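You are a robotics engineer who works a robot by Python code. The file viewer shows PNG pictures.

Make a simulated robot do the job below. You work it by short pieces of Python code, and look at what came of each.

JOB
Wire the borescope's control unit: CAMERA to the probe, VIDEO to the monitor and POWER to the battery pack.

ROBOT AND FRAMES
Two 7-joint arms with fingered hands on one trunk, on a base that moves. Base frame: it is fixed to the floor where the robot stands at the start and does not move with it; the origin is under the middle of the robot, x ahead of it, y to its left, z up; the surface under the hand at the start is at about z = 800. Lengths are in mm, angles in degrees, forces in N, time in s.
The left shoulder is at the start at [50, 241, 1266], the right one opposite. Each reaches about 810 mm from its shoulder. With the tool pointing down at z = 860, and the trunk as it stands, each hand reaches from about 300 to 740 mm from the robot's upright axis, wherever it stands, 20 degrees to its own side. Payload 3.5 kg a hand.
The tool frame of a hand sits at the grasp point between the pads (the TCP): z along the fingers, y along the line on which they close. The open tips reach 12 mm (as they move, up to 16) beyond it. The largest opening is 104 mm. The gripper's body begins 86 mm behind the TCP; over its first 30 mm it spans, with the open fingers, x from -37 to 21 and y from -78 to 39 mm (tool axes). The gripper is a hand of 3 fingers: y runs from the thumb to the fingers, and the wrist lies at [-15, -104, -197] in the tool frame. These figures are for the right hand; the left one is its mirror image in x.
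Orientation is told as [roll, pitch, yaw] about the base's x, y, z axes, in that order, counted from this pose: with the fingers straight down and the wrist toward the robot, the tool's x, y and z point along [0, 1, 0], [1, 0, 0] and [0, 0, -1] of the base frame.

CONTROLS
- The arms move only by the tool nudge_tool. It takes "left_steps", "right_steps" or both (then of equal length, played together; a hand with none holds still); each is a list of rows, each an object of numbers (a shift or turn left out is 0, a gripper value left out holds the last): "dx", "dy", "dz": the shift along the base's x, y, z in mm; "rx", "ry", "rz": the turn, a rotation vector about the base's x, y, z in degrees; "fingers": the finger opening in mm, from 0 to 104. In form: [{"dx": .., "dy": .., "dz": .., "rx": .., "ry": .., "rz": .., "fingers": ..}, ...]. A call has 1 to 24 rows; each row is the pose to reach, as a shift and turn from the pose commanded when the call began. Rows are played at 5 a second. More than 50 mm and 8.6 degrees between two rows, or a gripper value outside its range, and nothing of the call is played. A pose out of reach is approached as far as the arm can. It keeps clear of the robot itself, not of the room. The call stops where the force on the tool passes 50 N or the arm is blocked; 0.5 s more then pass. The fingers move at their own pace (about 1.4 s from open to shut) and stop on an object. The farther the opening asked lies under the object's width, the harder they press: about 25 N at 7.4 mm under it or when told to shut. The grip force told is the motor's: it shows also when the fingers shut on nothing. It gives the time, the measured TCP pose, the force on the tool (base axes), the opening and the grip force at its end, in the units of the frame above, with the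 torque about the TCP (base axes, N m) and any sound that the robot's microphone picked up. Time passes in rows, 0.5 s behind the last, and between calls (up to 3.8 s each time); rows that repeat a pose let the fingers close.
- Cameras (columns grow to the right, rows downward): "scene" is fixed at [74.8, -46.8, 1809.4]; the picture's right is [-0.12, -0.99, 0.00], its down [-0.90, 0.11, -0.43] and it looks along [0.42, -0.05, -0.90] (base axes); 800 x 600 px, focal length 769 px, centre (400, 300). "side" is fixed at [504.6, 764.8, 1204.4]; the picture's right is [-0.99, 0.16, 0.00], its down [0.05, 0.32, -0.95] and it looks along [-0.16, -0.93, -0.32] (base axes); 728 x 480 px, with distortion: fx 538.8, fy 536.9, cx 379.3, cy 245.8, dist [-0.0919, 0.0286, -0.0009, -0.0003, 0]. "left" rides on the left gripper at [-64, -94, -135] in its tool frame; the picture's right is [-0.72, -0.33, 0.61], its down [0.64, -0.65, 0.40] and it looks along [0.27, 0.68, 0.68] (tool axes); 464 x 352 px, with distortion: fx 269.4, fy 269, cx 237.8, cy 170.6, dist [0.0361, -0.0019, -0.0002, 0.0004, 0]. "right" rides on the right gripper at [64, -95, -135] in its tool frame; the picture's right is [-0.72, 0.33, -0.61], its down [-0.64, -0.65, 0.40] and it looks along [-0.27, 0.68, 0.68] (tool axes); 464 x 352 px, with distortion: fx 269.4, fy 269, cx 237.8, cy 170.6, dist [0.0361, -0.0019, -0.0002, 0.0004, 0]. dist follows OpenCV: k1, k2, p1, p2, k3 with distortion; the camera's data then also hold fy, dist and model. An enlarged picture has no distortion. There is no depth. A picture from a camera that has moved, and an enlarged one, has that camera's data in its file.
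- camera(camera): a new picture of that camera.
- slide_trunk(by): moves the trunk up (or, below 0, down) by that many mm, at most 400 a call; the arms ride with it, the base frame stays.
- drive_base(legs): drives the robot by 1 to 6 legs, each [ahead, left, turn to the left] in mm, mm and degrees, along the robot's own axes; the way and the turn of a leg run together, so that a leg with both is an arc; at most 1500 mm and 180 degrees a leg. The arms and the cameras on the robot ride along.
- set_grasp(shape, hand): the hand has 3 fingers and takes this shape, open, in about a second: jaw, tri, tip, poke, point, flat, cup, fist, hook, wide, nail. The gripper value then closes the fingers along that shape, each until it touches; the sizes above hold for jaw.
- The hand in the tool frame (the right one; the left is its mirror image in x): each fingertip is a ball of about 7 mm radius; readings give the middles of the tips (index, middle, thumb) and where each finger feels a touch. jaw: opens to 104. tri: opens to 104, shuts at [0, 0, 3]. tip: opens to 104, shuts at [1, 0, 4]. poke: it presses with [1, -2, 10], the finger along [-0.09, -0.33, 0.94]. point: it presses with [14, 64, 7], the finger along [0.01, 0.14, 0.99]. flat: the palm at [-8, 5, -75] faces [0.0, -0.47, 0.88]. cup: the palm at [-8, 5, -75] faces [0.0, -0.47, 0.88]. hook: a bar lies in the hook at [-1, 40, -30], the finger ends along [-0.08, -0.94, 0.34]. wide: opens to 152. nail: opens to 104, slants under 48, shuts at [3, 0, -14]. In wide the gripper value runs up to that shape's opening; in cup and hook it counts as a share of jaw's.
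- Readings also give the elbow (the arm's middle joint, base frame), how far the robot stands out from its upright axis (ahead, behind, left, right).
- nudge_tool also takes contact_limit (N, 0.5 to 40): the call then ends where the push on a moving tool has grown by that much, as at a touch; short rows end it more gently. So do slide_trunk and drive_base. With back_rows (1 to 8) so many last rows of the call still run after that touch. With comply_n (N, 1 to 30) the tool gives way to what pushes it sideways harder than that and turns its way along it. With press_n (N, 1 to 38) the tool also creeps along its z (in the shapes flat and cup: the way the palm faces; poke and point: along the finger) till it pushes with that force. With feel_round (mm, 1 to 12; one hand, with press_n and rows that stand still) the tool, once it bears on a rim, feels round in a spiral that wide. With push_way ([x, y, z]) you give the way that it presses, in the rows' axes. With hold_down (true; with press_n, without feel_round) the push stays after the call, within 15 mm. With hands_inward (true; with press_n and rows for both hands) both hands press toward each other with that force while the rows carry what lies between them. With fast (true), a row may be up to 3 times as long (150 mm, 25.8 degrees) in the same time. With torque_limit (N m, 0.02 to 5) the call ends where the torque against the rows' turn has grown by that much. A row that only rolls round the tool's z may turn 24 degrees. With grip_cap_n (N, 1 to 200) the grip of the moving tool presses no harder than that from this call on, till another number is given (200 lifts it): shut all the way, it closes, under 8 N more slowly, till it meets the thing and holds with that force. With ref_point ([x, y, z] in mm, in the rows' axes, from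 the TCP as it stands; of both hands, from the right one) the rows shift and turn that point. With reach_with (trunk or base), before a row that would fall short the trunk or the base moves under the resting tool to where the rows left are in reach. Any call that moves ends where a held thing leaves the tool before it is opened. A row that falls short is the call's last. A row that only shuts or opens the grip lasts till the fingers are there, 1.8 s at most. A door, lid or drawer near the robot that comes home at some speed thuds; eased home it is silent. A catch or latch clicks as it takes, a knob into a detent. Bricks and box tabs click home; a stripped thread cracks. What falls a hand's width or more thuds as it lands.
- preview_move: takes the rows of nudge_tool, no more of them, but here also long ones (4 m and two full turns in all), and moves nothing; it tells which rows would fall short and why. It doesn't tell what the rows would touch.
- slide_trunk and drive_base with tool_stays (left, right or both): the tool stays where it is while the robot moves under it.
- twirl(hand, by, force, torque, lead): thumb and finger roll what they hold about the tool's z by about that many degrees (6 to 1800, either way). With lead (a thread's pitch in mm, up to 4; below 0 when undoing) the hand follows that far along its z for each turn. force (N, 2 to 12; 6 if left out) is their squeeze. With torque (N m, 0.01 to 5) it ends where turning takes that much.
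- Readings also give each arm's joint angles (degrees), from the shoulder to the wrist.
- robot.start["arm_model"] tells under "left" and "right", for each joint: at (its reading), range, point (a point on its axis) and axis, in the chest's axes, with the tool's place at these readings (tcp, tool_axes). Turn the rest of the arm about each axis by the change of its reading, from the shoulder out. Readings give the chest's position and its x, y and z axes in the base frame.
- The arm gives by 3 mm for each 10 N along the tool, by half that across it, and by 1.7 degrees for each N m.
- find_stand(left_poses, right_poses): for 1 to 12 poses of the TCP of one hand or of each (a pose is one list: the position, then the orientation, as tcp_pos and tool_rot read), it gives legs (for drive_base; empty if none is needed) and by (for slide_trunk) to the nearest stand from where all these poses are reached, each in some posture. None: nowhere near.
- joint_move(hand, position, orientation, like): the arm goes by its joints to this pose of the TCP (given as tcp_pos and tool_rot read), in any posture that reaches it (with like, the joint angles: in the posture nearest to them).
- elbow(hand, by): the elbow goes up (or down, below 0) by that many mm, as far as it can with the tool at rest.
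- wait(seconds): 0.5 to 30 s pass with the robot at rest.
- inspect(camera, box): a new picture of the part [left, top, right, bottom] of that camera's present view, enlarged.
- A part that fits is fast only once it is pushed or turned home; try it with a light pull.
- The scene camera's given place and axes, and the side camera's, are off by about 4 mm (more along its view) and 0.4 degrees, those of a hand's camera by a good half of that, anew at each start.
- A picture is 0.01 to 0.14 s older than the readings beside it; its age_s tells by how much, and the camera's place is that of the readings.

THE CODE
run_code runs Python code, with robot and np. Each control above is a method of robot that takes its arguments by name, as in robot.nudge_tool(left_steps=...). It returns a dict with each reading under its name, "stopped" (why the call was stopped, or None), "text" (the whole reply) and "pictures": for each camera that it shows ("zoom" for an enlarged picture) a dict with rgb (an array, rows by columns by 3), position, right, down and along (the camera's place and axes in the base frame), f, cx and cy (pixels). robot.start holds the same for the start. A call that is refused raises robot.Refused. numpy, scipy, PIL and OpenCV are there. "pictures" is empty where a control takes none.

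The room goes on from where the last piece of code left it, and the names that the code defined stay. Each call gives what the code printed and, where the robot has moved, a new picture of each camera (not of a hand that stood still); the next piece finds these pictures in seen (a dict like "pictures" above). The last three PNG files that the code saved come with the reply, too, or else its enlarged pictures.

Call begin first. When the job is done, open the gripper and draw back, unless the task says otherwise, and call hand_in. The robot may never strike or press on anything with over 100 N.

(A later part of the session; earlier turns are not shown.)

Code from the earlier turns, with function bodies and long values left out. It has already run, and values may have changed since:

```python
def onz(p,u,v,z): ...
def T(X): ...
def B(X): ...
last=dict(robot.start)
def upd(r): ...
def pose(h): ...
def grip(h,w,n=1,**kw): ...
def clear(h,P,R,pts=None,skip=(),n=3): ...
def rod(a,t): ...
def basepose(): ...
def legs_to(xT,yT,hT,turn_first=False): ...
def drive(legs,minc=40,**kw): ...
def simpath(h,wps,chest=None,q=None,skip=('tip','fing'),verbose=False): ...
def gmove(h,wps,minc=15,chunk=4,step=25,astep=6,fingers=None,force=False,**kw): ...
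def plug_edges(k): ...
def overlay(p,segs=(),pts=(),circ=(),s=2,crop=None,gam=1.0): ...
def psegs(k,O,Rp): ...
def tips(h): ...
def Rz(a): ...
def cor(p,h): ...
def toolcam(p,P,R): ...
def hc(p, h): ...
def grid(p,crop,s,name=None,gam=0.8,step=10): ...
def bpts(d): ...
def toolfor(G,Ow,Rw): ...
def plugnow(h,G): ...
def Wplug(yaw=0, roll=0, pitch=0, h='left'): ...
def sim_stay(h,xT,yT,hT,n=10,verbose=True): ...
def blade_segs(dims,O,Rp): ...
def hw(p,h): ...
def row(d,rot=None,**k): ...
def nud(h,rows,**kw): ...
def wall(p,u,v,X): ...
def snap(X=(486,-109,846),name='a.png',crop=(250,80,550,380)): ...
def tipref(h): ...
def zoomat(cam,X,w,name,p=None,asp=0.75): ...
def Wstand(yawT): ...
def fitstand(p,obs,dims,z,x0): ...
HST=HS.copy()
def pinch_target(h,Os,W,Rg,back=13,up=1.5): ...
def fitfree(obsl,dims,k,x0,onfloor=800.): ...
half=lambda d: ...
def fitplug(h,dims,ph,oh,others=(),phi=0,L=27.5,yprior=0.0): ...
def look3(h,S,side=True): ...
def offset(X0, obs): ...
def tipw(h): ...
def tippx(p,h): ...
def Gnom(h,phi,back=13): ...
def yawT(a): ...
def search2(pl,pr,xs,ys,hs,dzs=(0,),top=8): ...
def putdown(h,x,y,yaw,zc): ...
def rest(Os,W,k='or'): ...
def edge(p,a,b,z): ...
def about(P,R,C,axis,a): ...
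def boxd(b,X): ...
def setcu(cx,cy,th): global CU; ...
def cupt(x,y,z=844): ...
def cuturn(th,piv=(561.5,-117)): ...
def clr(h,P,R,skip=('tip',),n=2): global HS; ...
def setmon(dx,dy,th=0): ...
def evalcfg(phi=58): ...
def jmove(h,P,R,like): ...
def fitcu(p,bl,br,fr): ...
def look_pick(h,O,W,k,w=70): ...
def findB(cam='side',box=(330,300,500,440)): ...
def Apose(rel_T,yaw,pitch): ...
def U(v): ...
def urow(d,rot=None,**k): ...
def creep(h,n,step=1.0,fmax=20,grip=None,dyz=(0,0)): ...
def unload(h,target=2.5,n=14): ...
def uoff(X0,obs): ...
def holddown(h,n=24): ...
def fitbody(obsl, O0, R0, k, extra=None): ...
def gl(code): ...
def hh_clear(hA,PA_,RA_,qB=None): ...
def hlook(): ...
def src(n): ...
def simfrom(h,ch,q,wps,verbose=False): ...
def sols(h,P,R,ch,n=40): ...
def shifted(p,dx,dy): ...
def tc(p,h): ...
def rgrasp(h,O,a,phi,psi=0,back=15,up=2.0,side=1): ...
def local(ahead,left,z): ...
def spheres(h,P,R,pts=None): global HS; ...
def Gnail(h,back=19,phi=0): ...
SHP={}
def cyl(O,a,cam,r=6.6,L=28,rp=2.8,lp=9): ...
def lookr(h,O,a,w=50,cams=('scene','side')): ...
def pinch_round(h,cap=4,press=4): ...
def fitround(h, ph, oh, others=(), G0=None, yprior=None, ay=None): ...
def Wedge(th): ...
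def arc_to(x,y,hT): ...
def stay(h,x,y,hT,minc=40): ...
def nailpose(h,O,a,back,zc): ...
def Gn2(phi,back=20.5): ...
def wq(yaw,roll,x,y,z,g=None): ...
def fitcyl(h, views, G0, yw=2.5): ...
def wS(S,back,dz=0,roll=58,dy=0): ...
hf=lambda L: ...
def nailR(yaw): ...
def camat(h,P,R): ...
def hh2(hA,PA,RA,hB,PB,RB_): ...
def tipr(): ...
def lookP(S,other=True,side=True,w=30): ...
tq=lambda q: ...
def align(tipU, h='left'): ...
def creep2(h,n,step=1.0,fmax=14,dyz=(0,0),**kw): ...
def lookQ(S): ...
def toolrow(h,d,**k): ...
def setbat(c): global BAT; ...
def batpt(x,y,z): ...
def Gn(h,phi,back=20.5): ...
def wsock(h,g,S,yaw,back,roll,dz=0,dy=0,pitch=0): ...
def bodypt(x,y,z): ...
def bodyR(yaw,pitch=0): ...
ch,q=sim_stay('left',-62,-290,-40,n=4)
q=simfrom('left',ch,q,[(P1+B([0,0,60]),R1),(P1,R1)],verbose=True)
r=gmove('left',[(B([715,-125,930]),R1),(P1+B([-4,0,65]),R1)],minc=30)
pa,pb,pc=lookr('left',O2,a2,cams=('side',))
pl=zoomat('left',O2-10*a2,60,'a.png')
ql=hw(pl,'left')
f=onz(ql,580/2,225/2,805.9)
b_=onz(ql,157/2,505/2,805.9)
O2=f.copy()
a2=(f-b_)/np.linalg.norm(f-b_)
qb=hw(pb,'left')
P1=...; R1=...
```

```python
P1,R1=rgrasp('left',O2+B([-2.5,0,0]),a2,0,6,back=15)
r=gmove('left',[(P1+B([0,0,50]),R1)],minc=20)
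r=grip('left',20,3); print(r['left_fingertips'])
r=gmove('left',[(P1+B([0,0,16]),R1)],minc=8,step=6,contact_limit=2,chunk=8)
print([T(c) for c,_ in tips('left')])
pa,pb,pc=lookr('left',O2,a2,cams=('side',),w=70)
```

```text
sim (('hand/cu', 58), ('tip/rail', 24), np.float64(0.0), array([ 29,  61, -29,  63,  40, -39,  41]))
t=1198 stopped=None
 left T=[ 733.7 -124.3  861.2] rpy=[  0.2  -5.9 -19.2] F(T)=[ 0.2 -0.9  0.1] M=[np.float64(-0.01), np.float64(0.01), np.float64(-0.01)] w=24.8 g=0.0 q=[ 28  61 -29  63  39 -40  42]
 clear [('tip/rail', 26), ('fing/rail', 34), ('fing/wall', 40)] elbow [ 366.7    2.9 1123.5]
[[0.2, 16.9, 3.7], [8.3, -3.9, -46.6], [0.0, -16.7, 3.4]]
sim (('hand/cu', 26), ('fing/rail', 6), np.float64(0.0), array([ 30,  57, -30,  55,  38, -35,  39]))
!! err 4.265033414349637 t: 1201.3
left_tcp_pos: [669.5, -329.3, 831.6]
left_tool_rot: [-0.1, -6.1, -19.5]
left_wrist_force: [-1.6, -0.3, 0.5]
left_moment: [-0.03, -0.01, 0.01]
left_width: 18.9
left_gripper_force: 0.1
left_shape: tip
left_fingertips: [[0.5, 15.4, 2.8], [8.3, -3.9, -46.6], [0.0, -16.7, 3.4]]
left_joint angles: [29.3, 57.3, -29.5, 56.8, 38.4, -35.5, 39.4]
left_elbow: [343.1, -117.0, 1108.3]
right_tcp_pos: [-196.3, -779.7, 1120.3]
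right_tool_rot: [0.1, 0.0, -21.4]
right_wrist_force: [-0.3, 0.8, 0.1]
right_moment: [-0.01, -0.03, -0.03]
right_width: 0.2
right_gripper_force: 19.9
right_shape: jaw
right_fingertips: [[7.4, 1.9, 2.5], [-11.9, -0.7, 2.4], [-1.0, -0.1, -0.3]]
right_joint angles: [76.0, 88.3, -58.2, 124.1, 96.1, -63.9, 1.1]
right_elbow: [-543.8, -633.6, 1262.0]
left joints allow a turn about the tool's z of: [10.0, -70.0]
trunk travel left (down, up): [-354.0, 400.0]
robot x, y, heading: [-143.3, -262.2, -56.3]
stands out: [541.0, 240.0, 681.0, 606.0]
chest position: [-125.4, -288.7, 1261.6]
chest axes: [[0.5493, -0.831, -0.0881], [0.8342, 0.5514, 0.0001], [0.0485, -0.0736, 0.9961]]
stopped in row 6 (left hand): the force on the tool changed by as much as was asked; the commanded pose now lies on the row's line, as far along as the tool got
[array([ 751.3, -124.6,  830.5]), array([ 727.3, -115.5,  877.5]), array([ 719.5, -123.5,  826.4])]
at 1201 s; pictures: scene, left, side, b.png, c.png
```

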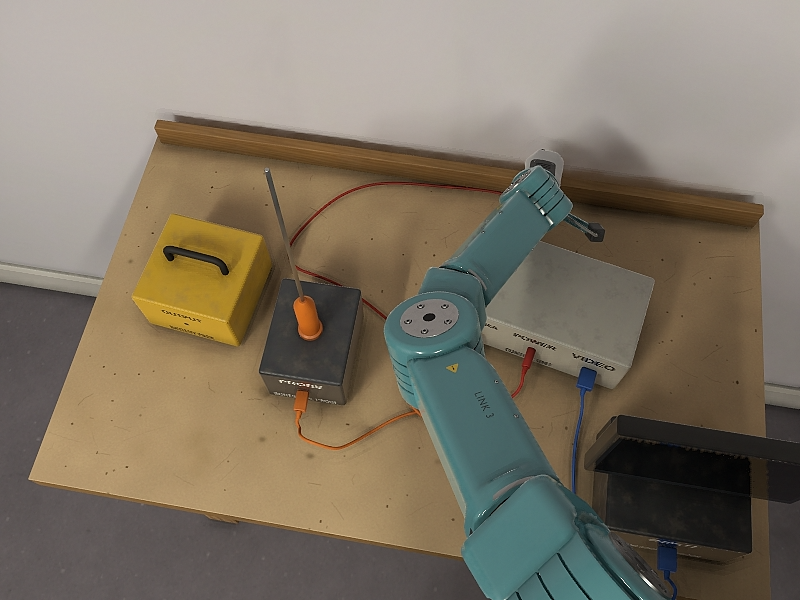

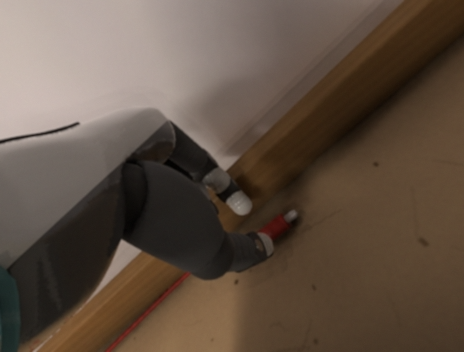

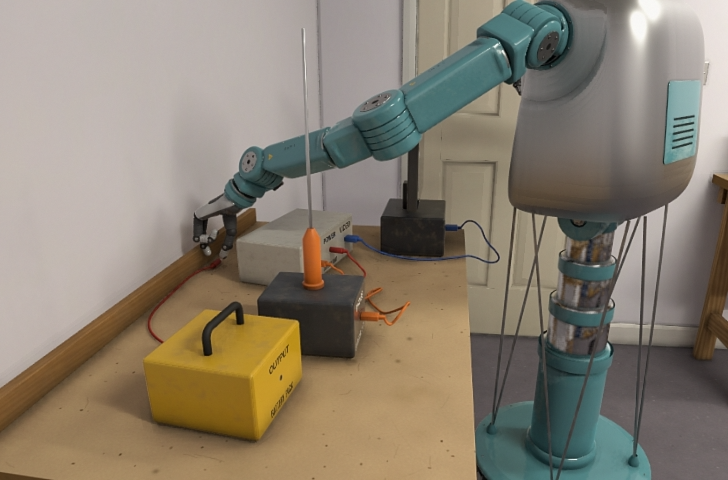

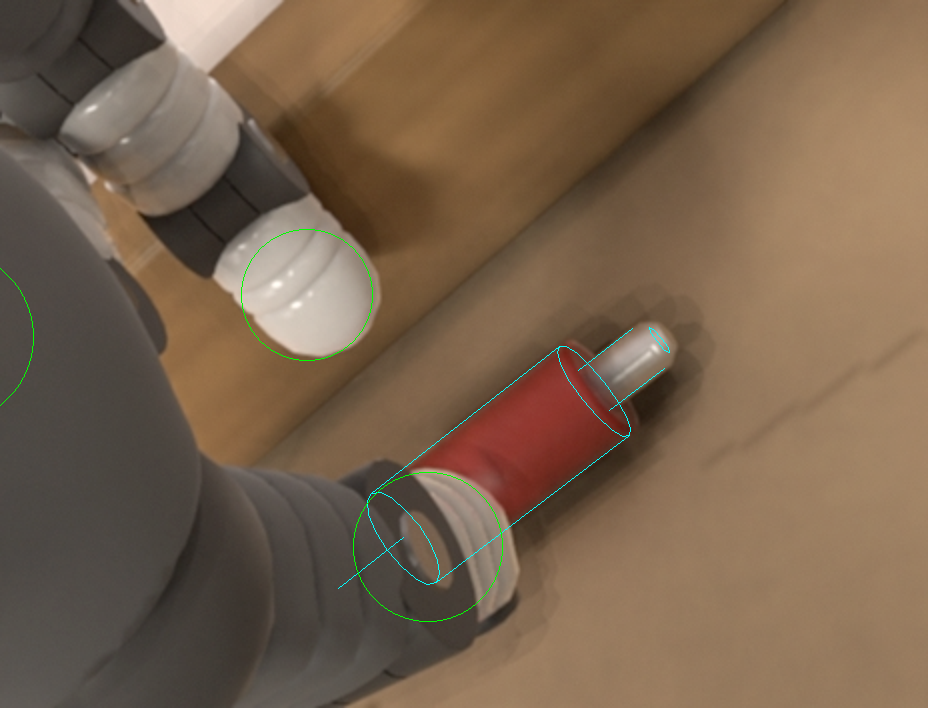

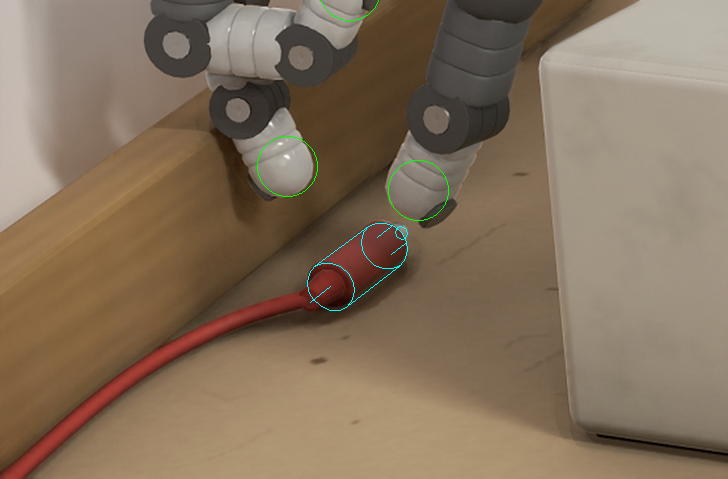

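```python
r=nud('left',[row([-3,0,3]),row([-8,0,12]),row([-15,0,24])])
P,R=pose('left'); P1,R1=rgrasp('left',O2+B([-18,0,0]),a2,0,2,back=15)
print(T(P1),clear('left',P1,R1,n=5))
r=gmove('left',[(P1+B([-3,0,45]),R1)],minc=20)
r=grip('left',52,4); print(r['left_fingertips'],r['left_width']); print([T(c) for c,_ in tips('left')])
P,R=pose('left')
pc=zoomat('side',P+B([0,0,10]),220,'c.png'); overlay(pc,cyl(O2,a2,pc),circ=tips('left'),s=1,gam=0.8).save('c.png')
pd=zoomat('side',P+B([15,0,0]),100,'b.png'); overlay(pd,cyl(O2,a2,pd),circ=tips('left'),s=1,gam=0.8).save('b.png')
```

```text
t=1202 stopped=None
 left T=[ 719.4 -124.1  855.8] rpy=[ -0.1  -6.  -19.4] F(T)=[-0.4  0.2  0.9] M=[np.float64(0.0), np.float64(0.02), np.float64(-0.02)] w=19.4 g=0.0 q=[ 23  63 -27  68  37 -40  46]
[ 719.6 -123.9  811.4] [('tip/table', 1), ('fing/rail', 12), ('hand/cu', 13), ('fing/table', 15), ('flange/cu', 28)]
sim (('hand/cu', 55), ('fing/cu', 36), np.float64(0.0), array([ 27,  62, -29,  65,  43, -43,  40]))
t=1203 stopped=None
 left T=[ 716.2 -122.8  856.9] rpy=[  0.3  -2.3 -19.5] F(T)=[ 0.6 -0.1 -0.5] M=[np.float64(0.01), np.float64(0.01), np.float64(-0.01)] w=19.4 g=0.0 q=[ 26  62 -28  66  43 -43  41]
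 clear [('fing/cu', 36), ('tip/rail', 37), ('fing/rail', 37)] elbow [ 361.9    7.4 1126.3]
[[-0.1, 32.9, 4.0], [8.3, -3.9, -46.6], [0.0, -34.1, 2.8]] 49.6
[array([ 749.3, -124.7,  854.6]), array([ 710.9, -114.4,  903.6]), array([ 682.5, -121.1,  853. ])]
at 1205 s; pictures: scene, left, side, c.png, b.png
```

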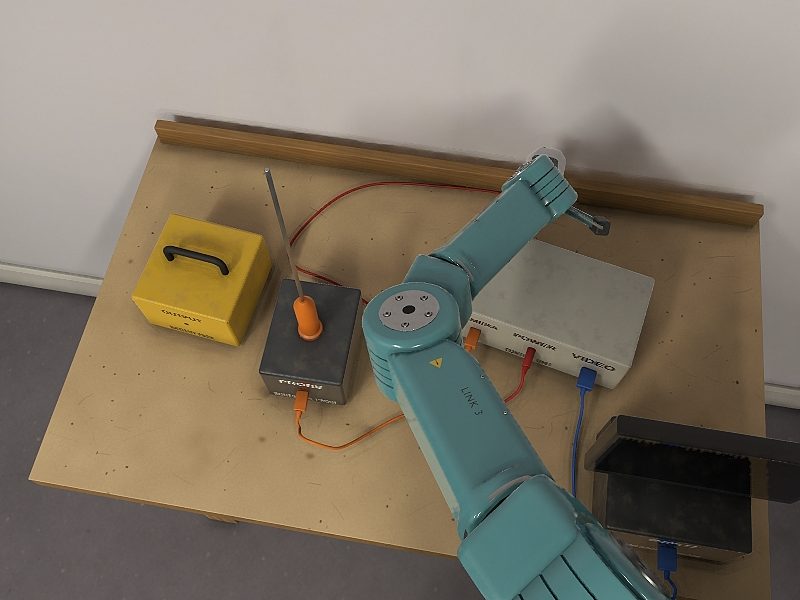

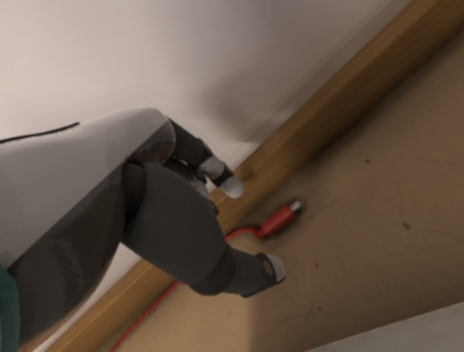

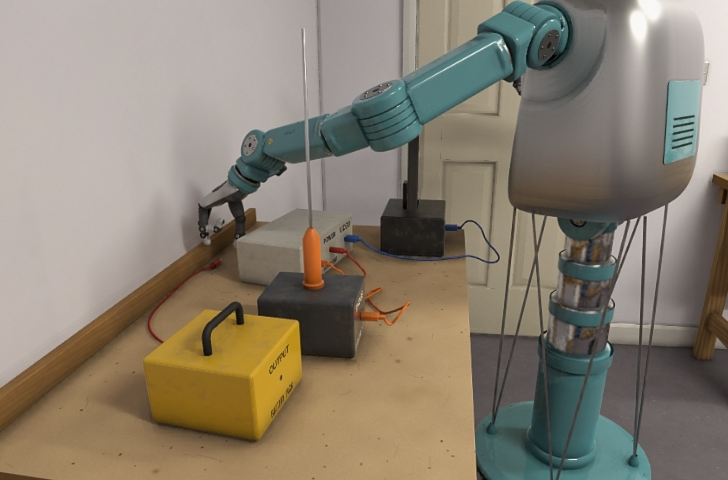

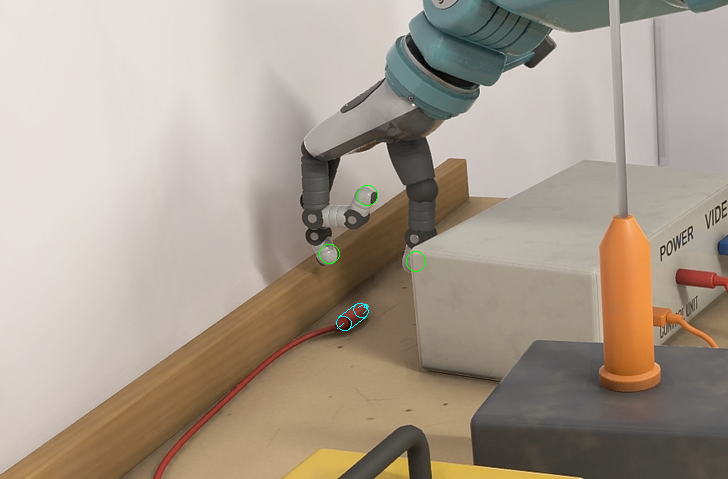

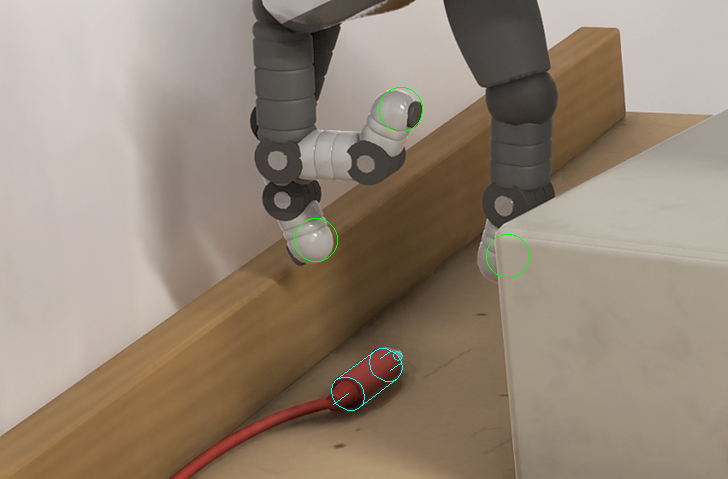

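```python
P,R=pose('left')
r=gmove('left',[(B([705,-124,935]),R)],minc=20)
r=upd(robot.set_grasp(shape='poke',hand='left')); print(r['left_fingertips'],r['left_width'])
P,R=pose('left'); Rk=rgrasp('left',O2,a2,0,12)[1]
r=gmove('left',[(B([735,-124,900]),Rk)],minc=20)
print(r['left_fingertips'],[T(c) for c,_ in tips('left')])
P,R=pose('left')
pc=zoomat('side',P+B([-20,0,10]),220,'c.png'); overlay(pc,cyl(O2,a2,pc),circ=tips('left'),s=1,gam=0.8).save('c.png')
pd=zoomat('side',P+B([0,0,15]),100,'b.png'); overlay(pd,cyl(O2,a2,pd),circ=tips('left'),s=1,gam=0.8).save('b.png')
```

```text
sim (('hand/cu', 72), ('fing/cu', 43), np.float64(0.0), array([ 24,  73, -25,  80,  48, -51,  46]))
t=1206 stopped=None
 left T=[ 705.4 -122.2  933. ] rpy=[  0.   -2.2 -19.5] F(T)=[-0.6  0.   0.8] M=[np.float64(0.01), np.float64(0.01), np.float64(0.01)] w=49.6 g=0.1 q=[ 24  73 -24  80  48 -52  45]
 clear [('tip/cu', 63), ('fing/wall', 65), ('fing/cu', 70)] elbow [ 360.3   41.  1169. ]
[[-1.9, 5.1, 4.7], [9.5, -2.7, -41.2], [-9.4, 1.8, -38.7]] 0.0
sim (('hand/wall', 71), ('fing/wall', 34), np.float64(0.0), array([ 21,  66, -25,  74,  32, -40,  53]))
t=1208 stopped=None
 left T=[ 736.7 -124.4  901.2] rpy=[  0.2 -11.8 -19.5] F(T)=[-0.5  0.2  0.3] M=[np.float64(-0.02), np.float64(0.01), np.float64(-0.01)] w=0.0 g=0.0 q=[ 22  66 -24  73  32 -40  52]
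 clear [('fing/wall', 32), ('tip/wall', 55), ('tip/rail', 62)] elbow [ 355.4   26.6 1139.2]
[[-2.4, -0.2, 3.1], [9.4, -4.1, -47.7], [-7.0, -3.1, -40.8]] [array([ 737.1, -126.8,  898.1]), array([ 723.5, -114.5,  947.1]), array([ 725. , -131. ,  940.5])]
at 1208 s; pictures: scene, left, side, c.png, b.png
```

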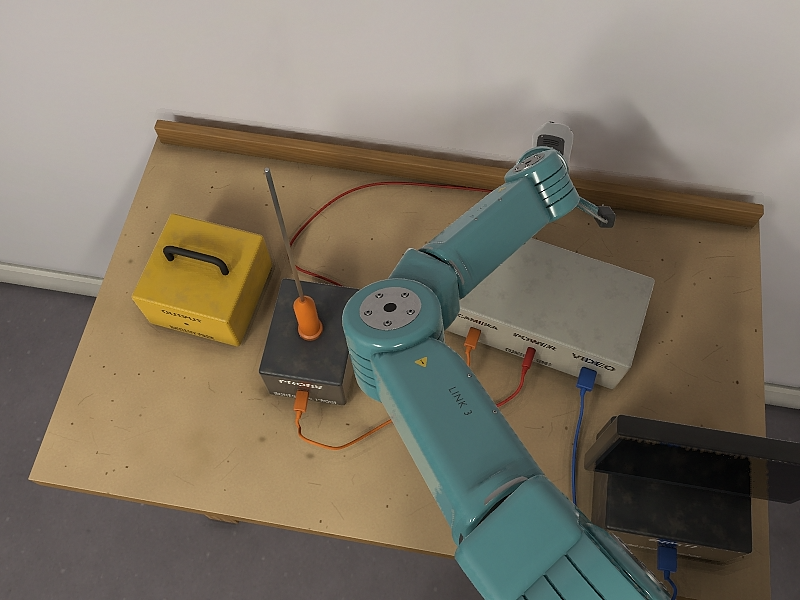

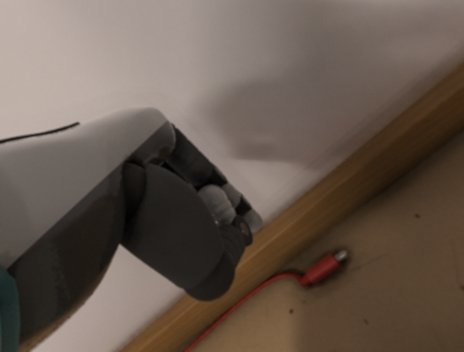

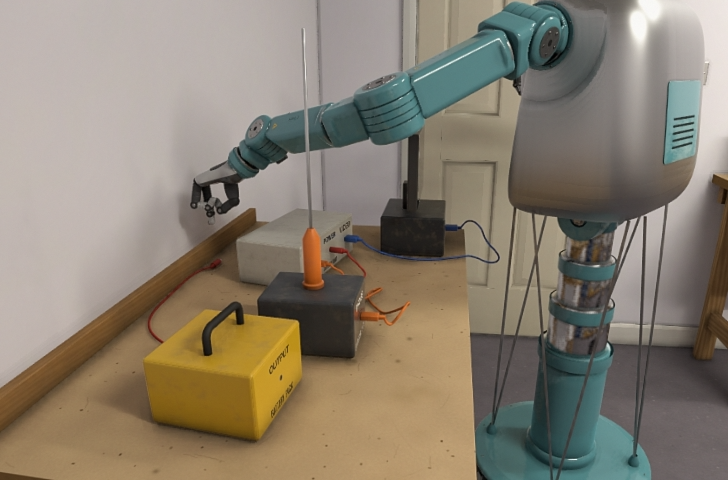

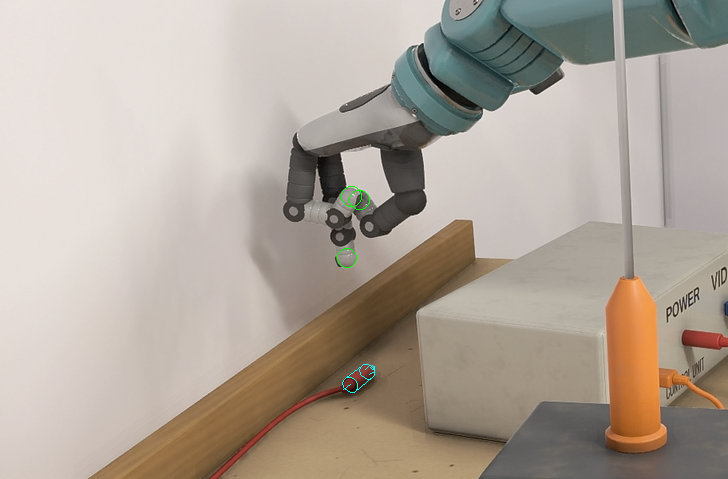

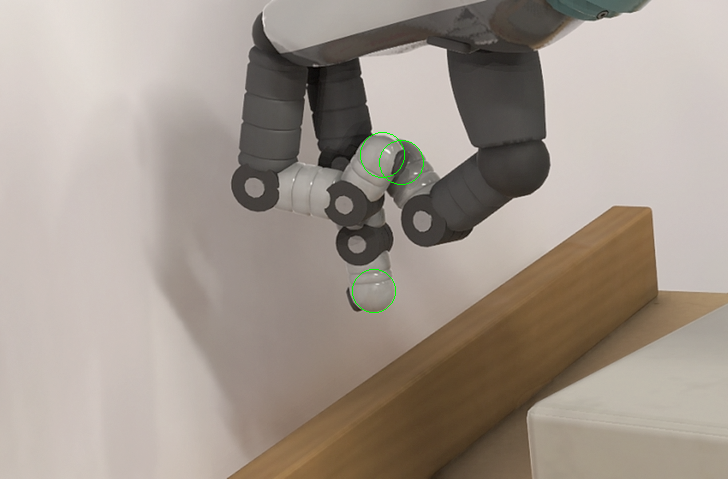

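```python
tipk=np.array(last['left_fingertips'][0]); print(tipk)
def pokepose(x,y,z,psi):
    Rk=rgrasp('left',O2,a2,0,psi)[1]; return B([x,y,z])-Rk@tipk,Rk
for x,psi in ((751.5,12),(751.5,10),(740,6),(728,2)):
    Pk,Rk=pokepose(x,-122,811,psi); print(x,psi,clear('left',Pk,Rk,skip=('fing','tip')))
r=gmove('left',[pokepose(751,-122,850,11)],minc=20,step=15)
r=gmove('left',[pokepose(751.5,-122,811,11)],minc=5,step=5,contact_limit=2,chunk=10)
print([T(c) for c,_ in tips('left')])
P,R=pose('left')
pc=zoomat('side',P+B([-30,0,40]),220,'c.png'); overlay(pc,cyl(O2,a2,pc),circ=tips('left'),s=1,gam=0.8).save('c.png')
pd=zoomat('side',P+B([0,0,15]),100,'b.png'); overlay(pd,cyl(O2,a2,pd),circ=tips('left'),s=1,gam=0.8).save('b.png')
```

```text
[-2.4 -0.2  3.1]
751.5 12 [('hand/cu', 8), ('cam/cu', 15), ('flange/cu', 15)]
751.5 10 [('hand/cu', 13), ('flange/cu', 20), ('cam/cu', 20)]
740 6 [('hand/cu', 15), ('flange/cu', 26), ('cam/cu', 27)]
728 2 [('hand/cu', 18), ('flange/cu', 31), ('cam/cu', 35)]
sim (('hand/cu', 45), ('tip/rail', 10), np.float64(0.0), array([ 28,  58, -28,  58,  33, -33,  43]))
t=1210 stopped=None
 left T=[ 750.3 -120.6  853.7] rpy=[ -0.1 -11.2 -19.5] F(T)=[-1.3  0.4  0.4] M=[np.float64(0.01), np.float64(-0.01), np.float64(0.0)] w=0.0 g=0.1 q=[ 28  59 -27  59  33 -33  44]
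 clear [('tip/rail', 12), ('fing/wall', 18), ('fing/rail', 23)] elbow [ 363.5   -6.3 1113.4]
sim (('hand/cu', 10), ('fing/rail', -18), np.float64(0.1), array([ 31,  53, -29,  48,  33, -26,  40]))
t=1212 stopped=None
 left T=[ 750.3 -120.5  814.7] rpy=[  0.  -11.2 -19.5] F(T)=[ 0.3 -0.3  0.4] M=[np.float64(-0.05), np.float64(-0.04), np.float64(0.0)] w=0.0 g=0.0 q=[ 30  53 -29  49  32 -27  41]
 clear [('fing/rail', -17), ('tip/rail', -3), ('tip/table', 6)] elbow [ 362.9  -28.6 1093.3]
[array([ 750.6, -122.9,  811.6]), array([ 737.5, -110.4,  860.7]), array([ 739. , -126.9,  854.1])]
at 1212 s; pictures: scene, left, side, c.png, b.png
```

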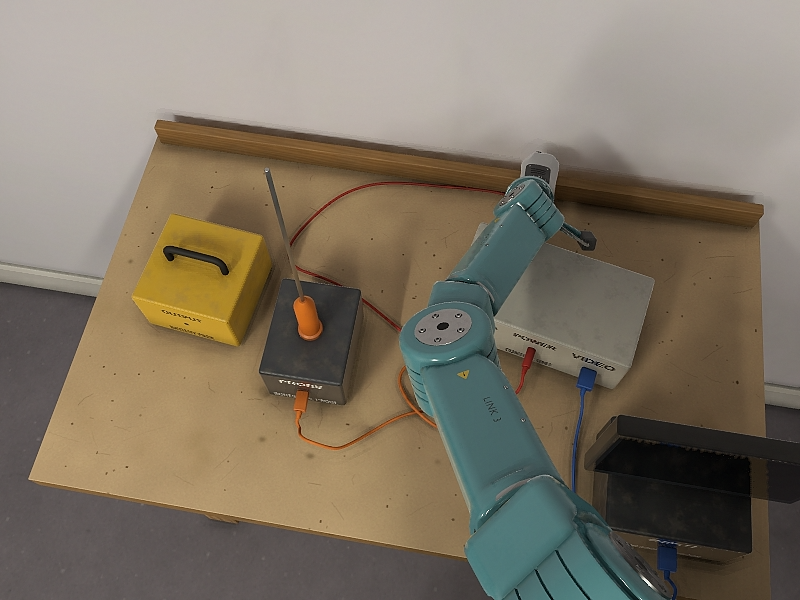

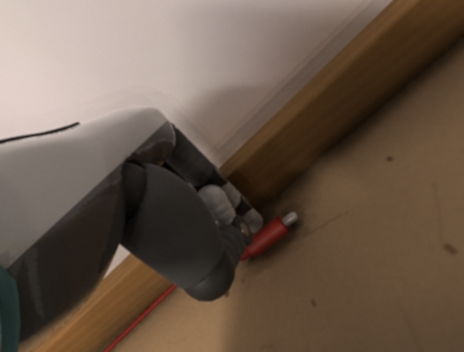

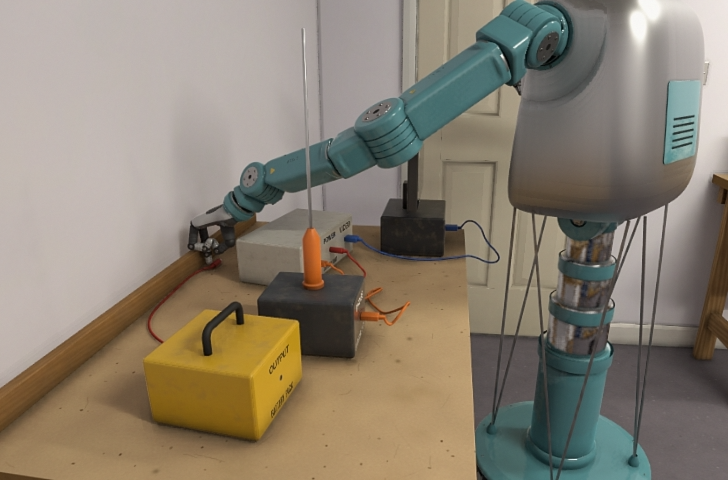

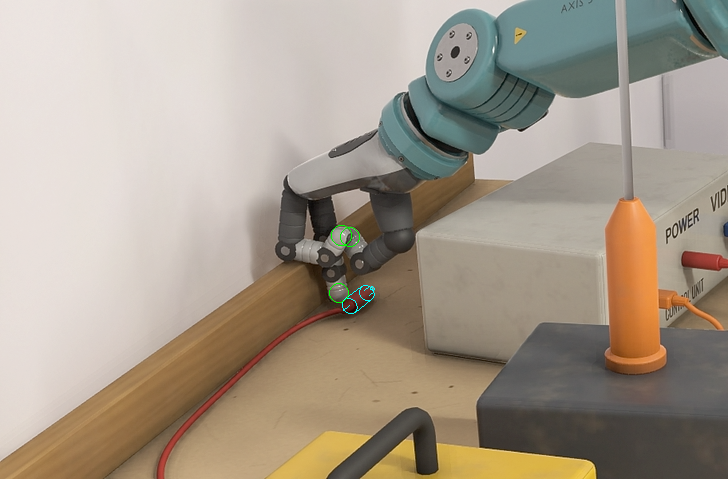

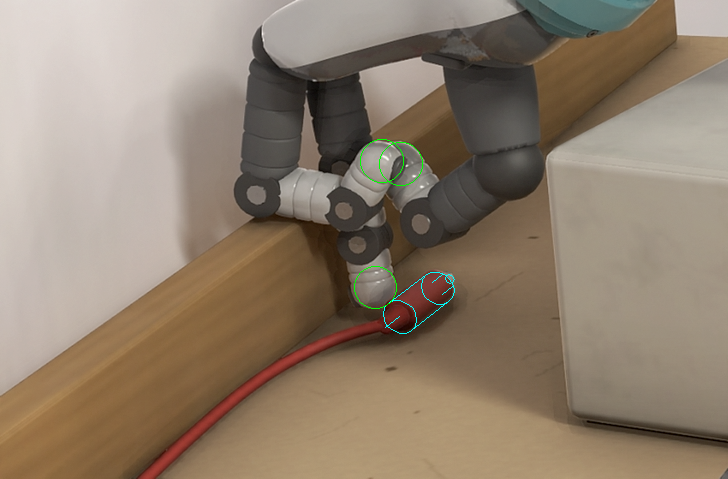

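```python
r=gmove('left',[pokepose(744,-120,810,10),pokepose(735,-118,810,7),pokepose(724,-116,809.5,2)],minc=5,step=3,astep=1.5,contact_limit=2,chunk=14)
print([T(c) for c,_ in tips('left')])
P,R=pose('left')
pa,pb,pc=lookr('left',O2+B([-25,0,0]),a2,cams=('side',),w=90)
```

```text
sim (('hand/cu', 8), ('fing/rail', -11), np.float64(0.1), array([ 30,  56, -31,  52,  45, -36,  33]))
!! err 21.002499173937046 t: 1213.0
left_tcp_pos: [679.9, -326.0, 813.3]
left_tool_rot: [0.0, -9.8, -19.1]
left_wrist_force: [0.1, -0.3, 0.6]
left_moment: [0.0, -0.02, 0.05]
left_width: 0.0
left_gripper_force: 0.1
left_shape: poke
left_fingertips: [[-2.4, -0.2, 3.1], [9.4, -4.1, -47.7], [-7.0, -3.1, -40.8]]
left_touch: [-, [10.3, 22.2, -22.4], -]
left_joint angles: [29.0, 54.0, -28.5, 51.0, 33.2, -28.7, 40.7]
left_elbow: [340.8, -128.4, 1097.1]
right_tcp_pos: [-196.2, -779.7, 1120.3]
right_tool_rot: [0.1, 0.0, -21.4]
right_wrist_force: [0.8, -0.7, -1.0]
right_moment: [0.02, 0.01, 0.02]
right_width: 0.2
right_gripper_force: 20.0
right_shape: jaw
right_fingertips: [[7.4, 1.9, 2.5], [-11.9, -0.7, 2.4], [-1.0, -0.1, -0.3]]
right_joint angles: [76.0, 88.3, -58.2, 124.1, 96.1, -63.9, 1.1]
right_elbow: [-544.2, -634.5, 1262.4]
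left joints allow a turn about the tool's z of: [10.0, -60.0]
trunk travel left (down, up): [-354.0, 400.0]
robot x, y, heading: [-143.3, -262.2, -56.3]
stands out: [538.0, 240.0, 691.0, 606.0]
chest position: [-125.3, -288.7, 1261.6]
chest axes: [[0.5493, -0.8309, -0.0882], [0.8342, 0.5515, 0.0001], [0.0486, -0.0736, 0.9961]]
stopped in row 5 (left hand): the force on the tool changed by as much as was asked; the commanded pose now lies on the row's line, as far along as the tool got
[array([ 744.9, -120.6,  810.2]), array([ 733. , -108.3,  859.6]), array([ 734.4, -124.7,  853. ])]
at 1213 s; pictures: scene, left, side, b.png, c.png
```

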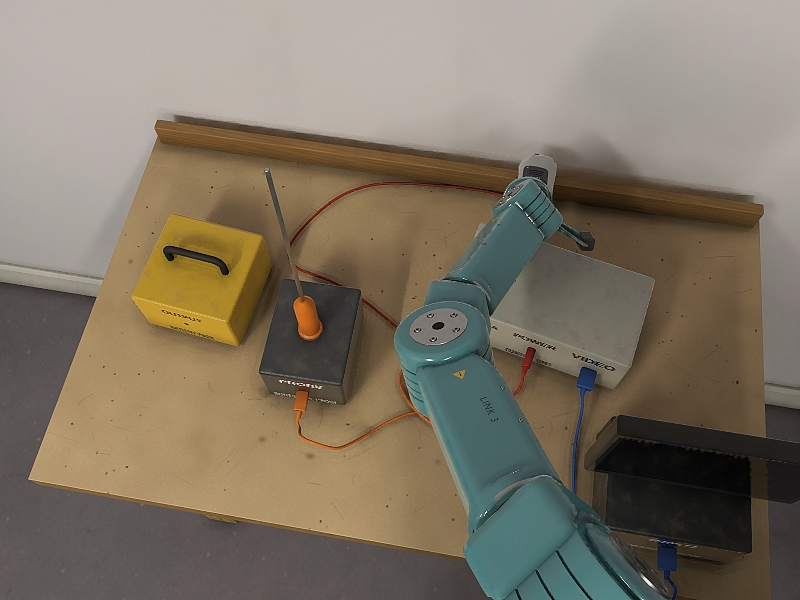

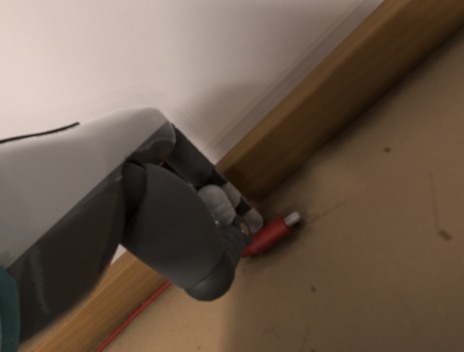

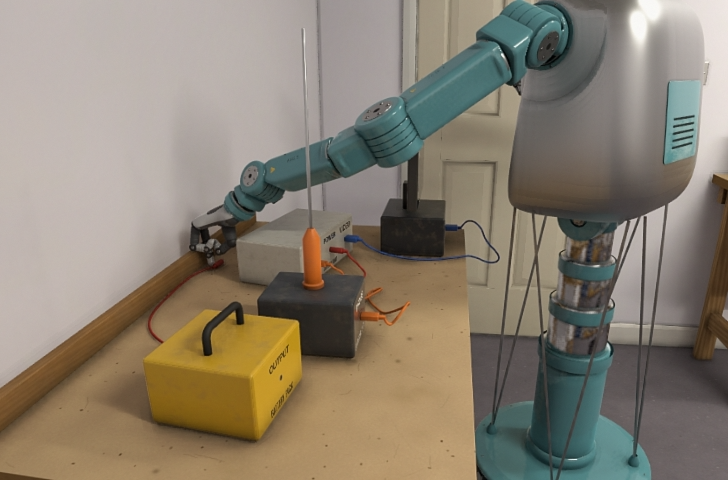

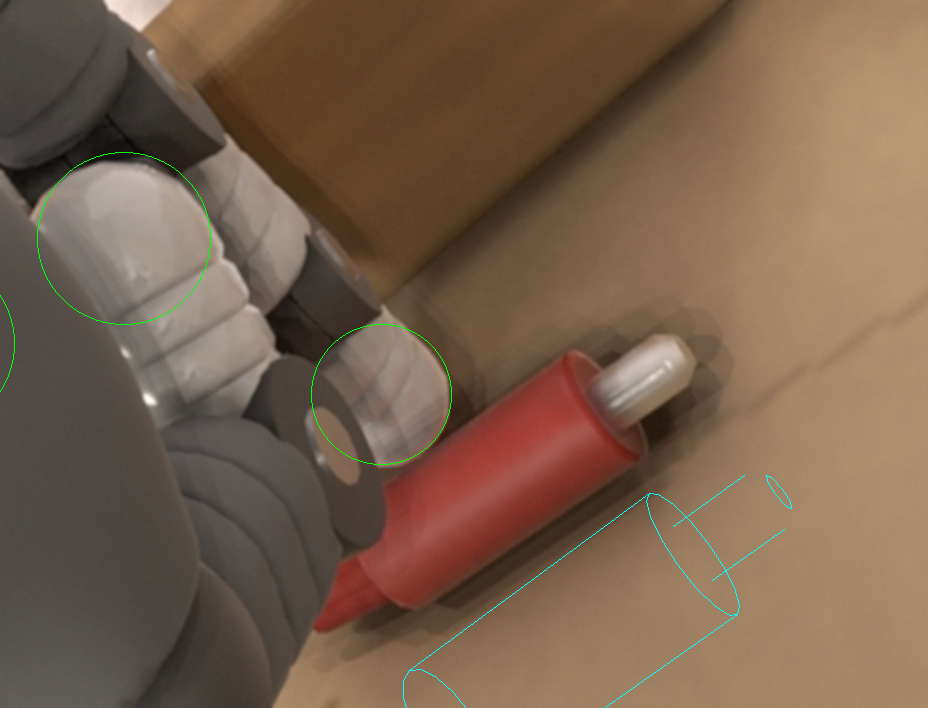

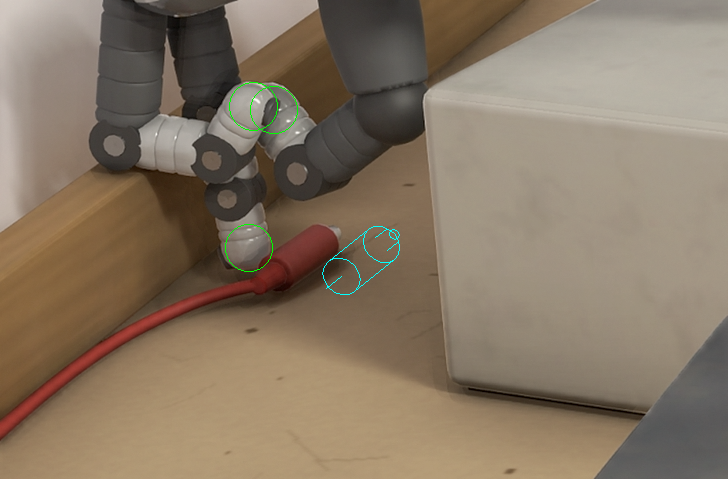

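```python
r=gmove('left',[pokepose(744,-120,812,9.8),pokepose(731,-117,812,9),pokepose(726,-116,811.5,6),pokepose(722,-115,810,2)],minc=-3,step=3,astep=1.5,contact_limit=2,chunk=16)
print([T(c) for c,_ in tips('left')])
P,R=pose('left')
pa,pb,pc=lookr('left',O2+B([-25,0,0]),a2,cams=('side',),w=120)
```

```text
sim (('hand/cu', 7), ('fing/rail', -11), np.float64(0.0), array([ 30,  57, -31,  53,  45, -36,  34]))
t=1216 stopped=None
 left T=[ 722.5 -111.7  813.3] rpy=[ -0.1  -1.1 -19.7] F(T)=[-0.1  0.4 -0.2] M=[np.float64(0.03), np.float64(0.03), np.float64(0.0)] w=0.0 g=0.1 q=[ 30  56 -30  52  46 -36  31]
 clear [('fing/rail', 4), ('tip/table', 5), ('fing/table', 14)] elbow [ 363.7  -18.1 1106.5]
[array([ 722.3, -114.1,  810.2]), array([ 718. , -102. ,  860.9]), array([ 718.3, -118.4,  854. ])]
at 1216 s; pictures: scene, left, side, b.png, c.png
```

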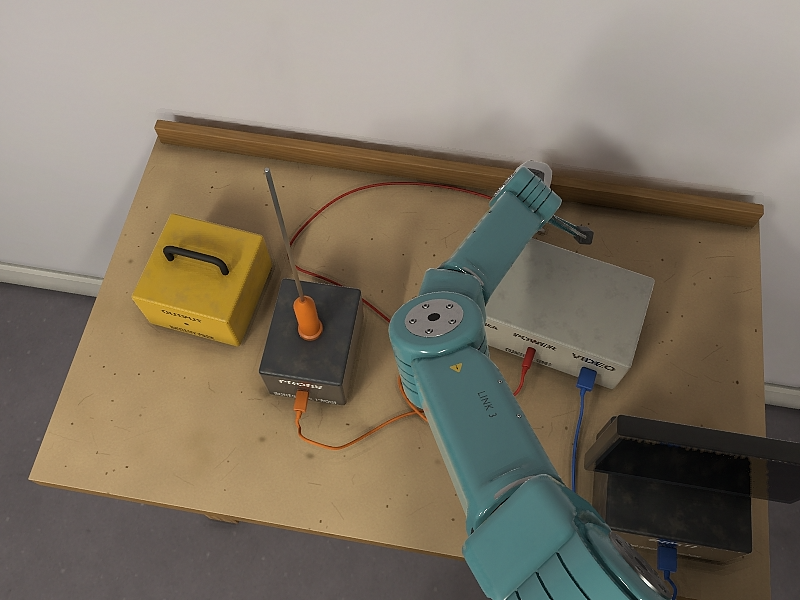

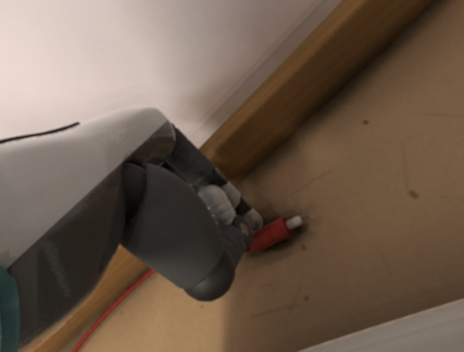

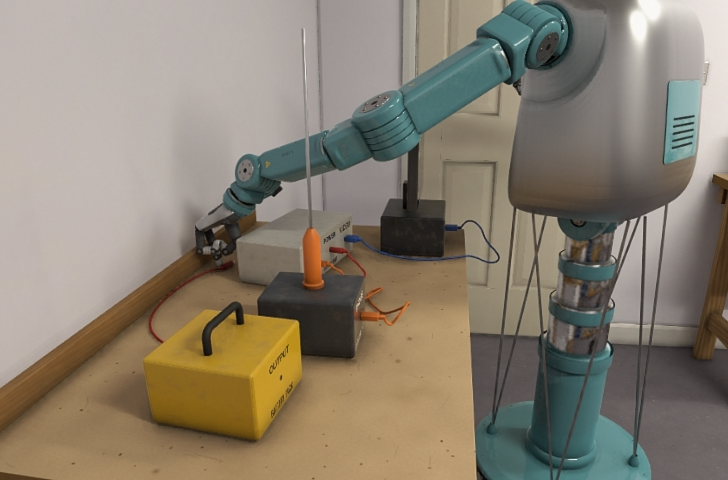

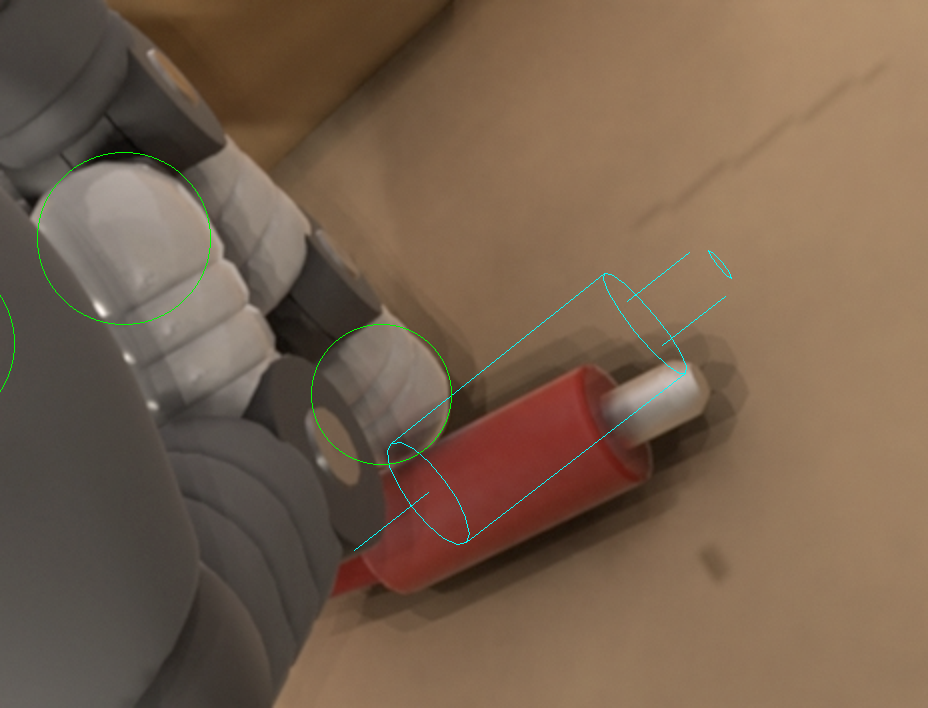

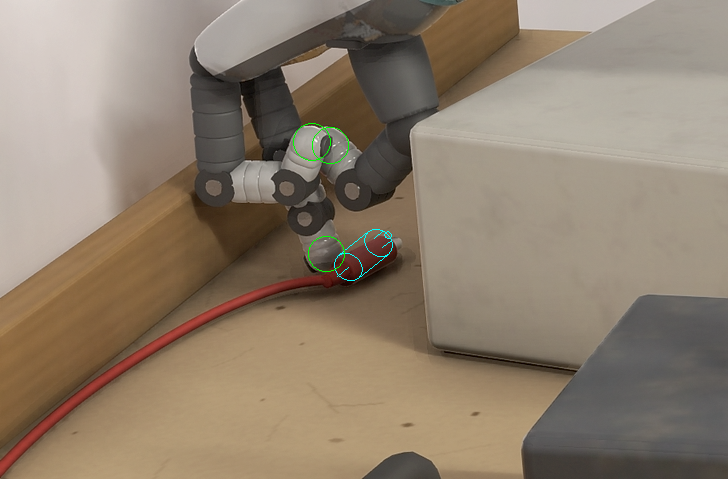

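```python
P,R=pose('left')
r=gmove('left',[(P+B([1,0,12]),R)],minc=5,step=4)
r=gmove('left',[(B([705,-114,930]),R)],minc=15)
r=upd(robot.set_grasp(shape='tip',hand='left')); r=grip('left',24,4,grip_cap_n=8); print(r['left_fingertips'],r['left_width'])
r=gmove('left',[(B([706,-105,880]),yawT(-8))],minc=20)
O2=B([706,-132,805.9]); a2=B(Rz(-102)@np.array([1.,0,0]))
pl=zoomat('left',O2-10*a2,70,'a.png'); ql=hw(pl,'left'); overlay(ql,cyl(O2,a2,ql),gam=0.8).save('a.png')
```

```text
sim (('hand/cu', 28), ('fing/rail', 8), np.float64(0.2), array([ 30,  58, -30,  54,  47, -38,  32]))
t=1217 stopped=None
 left T=[ 724.8 -112.3  823.9] rpy=[  0.   -1.2 -19.7] F(T)=[-0.  -0.5 -0.3] M=[np.float64(0.01), np.float64(0.0), np.float64(0.0)] w=0.0 g=0.0 q=[ 30  58 -30  54  46 -38  32]
 clear [('fing/rail', 7), ('tip/table', 17), ('tip/rail', 22)] elbow [ 362.7  -10.6 1112.8]
sim (('hand/cu', 46), ('fing/rail', 17), np.float64(0.0), array([ 23,  74, -25,  78,  51, -50,  43]))
t=1219 stopped=None
 left T=[ 701.8 -114.   930.2] rpy=[  0.   -1.2 -19.7] F(T)=[ 0.1 -0.2 -0.7] M=[np.float64(0.04), np.float64(-0.03), np.float64(0.01)] w=0.0 g=0.0 q=[ 22  74 -24  79  50 -50  44]
 clear [('fing/wall', 59), ('tip/cu', 59), ('fing/cu', 66)] elbow [ 353.    42.3 1175.3]
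[[0.5, 18.0, 3.5], [9.4, -4.1, -47.7], [0.0, -19.5, 3.3]] 22.9
sim (('hand/cu', 75), ('fing/cu', 37), np.float64(0.0), array([ 23,  69, -27,  69,  55, -43,  31]))
t=1223 stopped=None
 left T=[ 704.9 -104.3  882.4] rpy=[  0.    0.1 -24.3] F(T)=[-0.3  0.3  0.2] M=[np.float64(0.02), np.float64(-0.01), np.float64(-0.01)] w=22.9 g=0.1 q=[ 22  69 -26  70  54 -43  32]
 clear [('fing/cu', 37), ('tip/cu', 45), ('fing/wall', 61)] elbow [ 358.2   32.9 1150.9]
at 1223 s; pictures: scene, left, side, a.png
```

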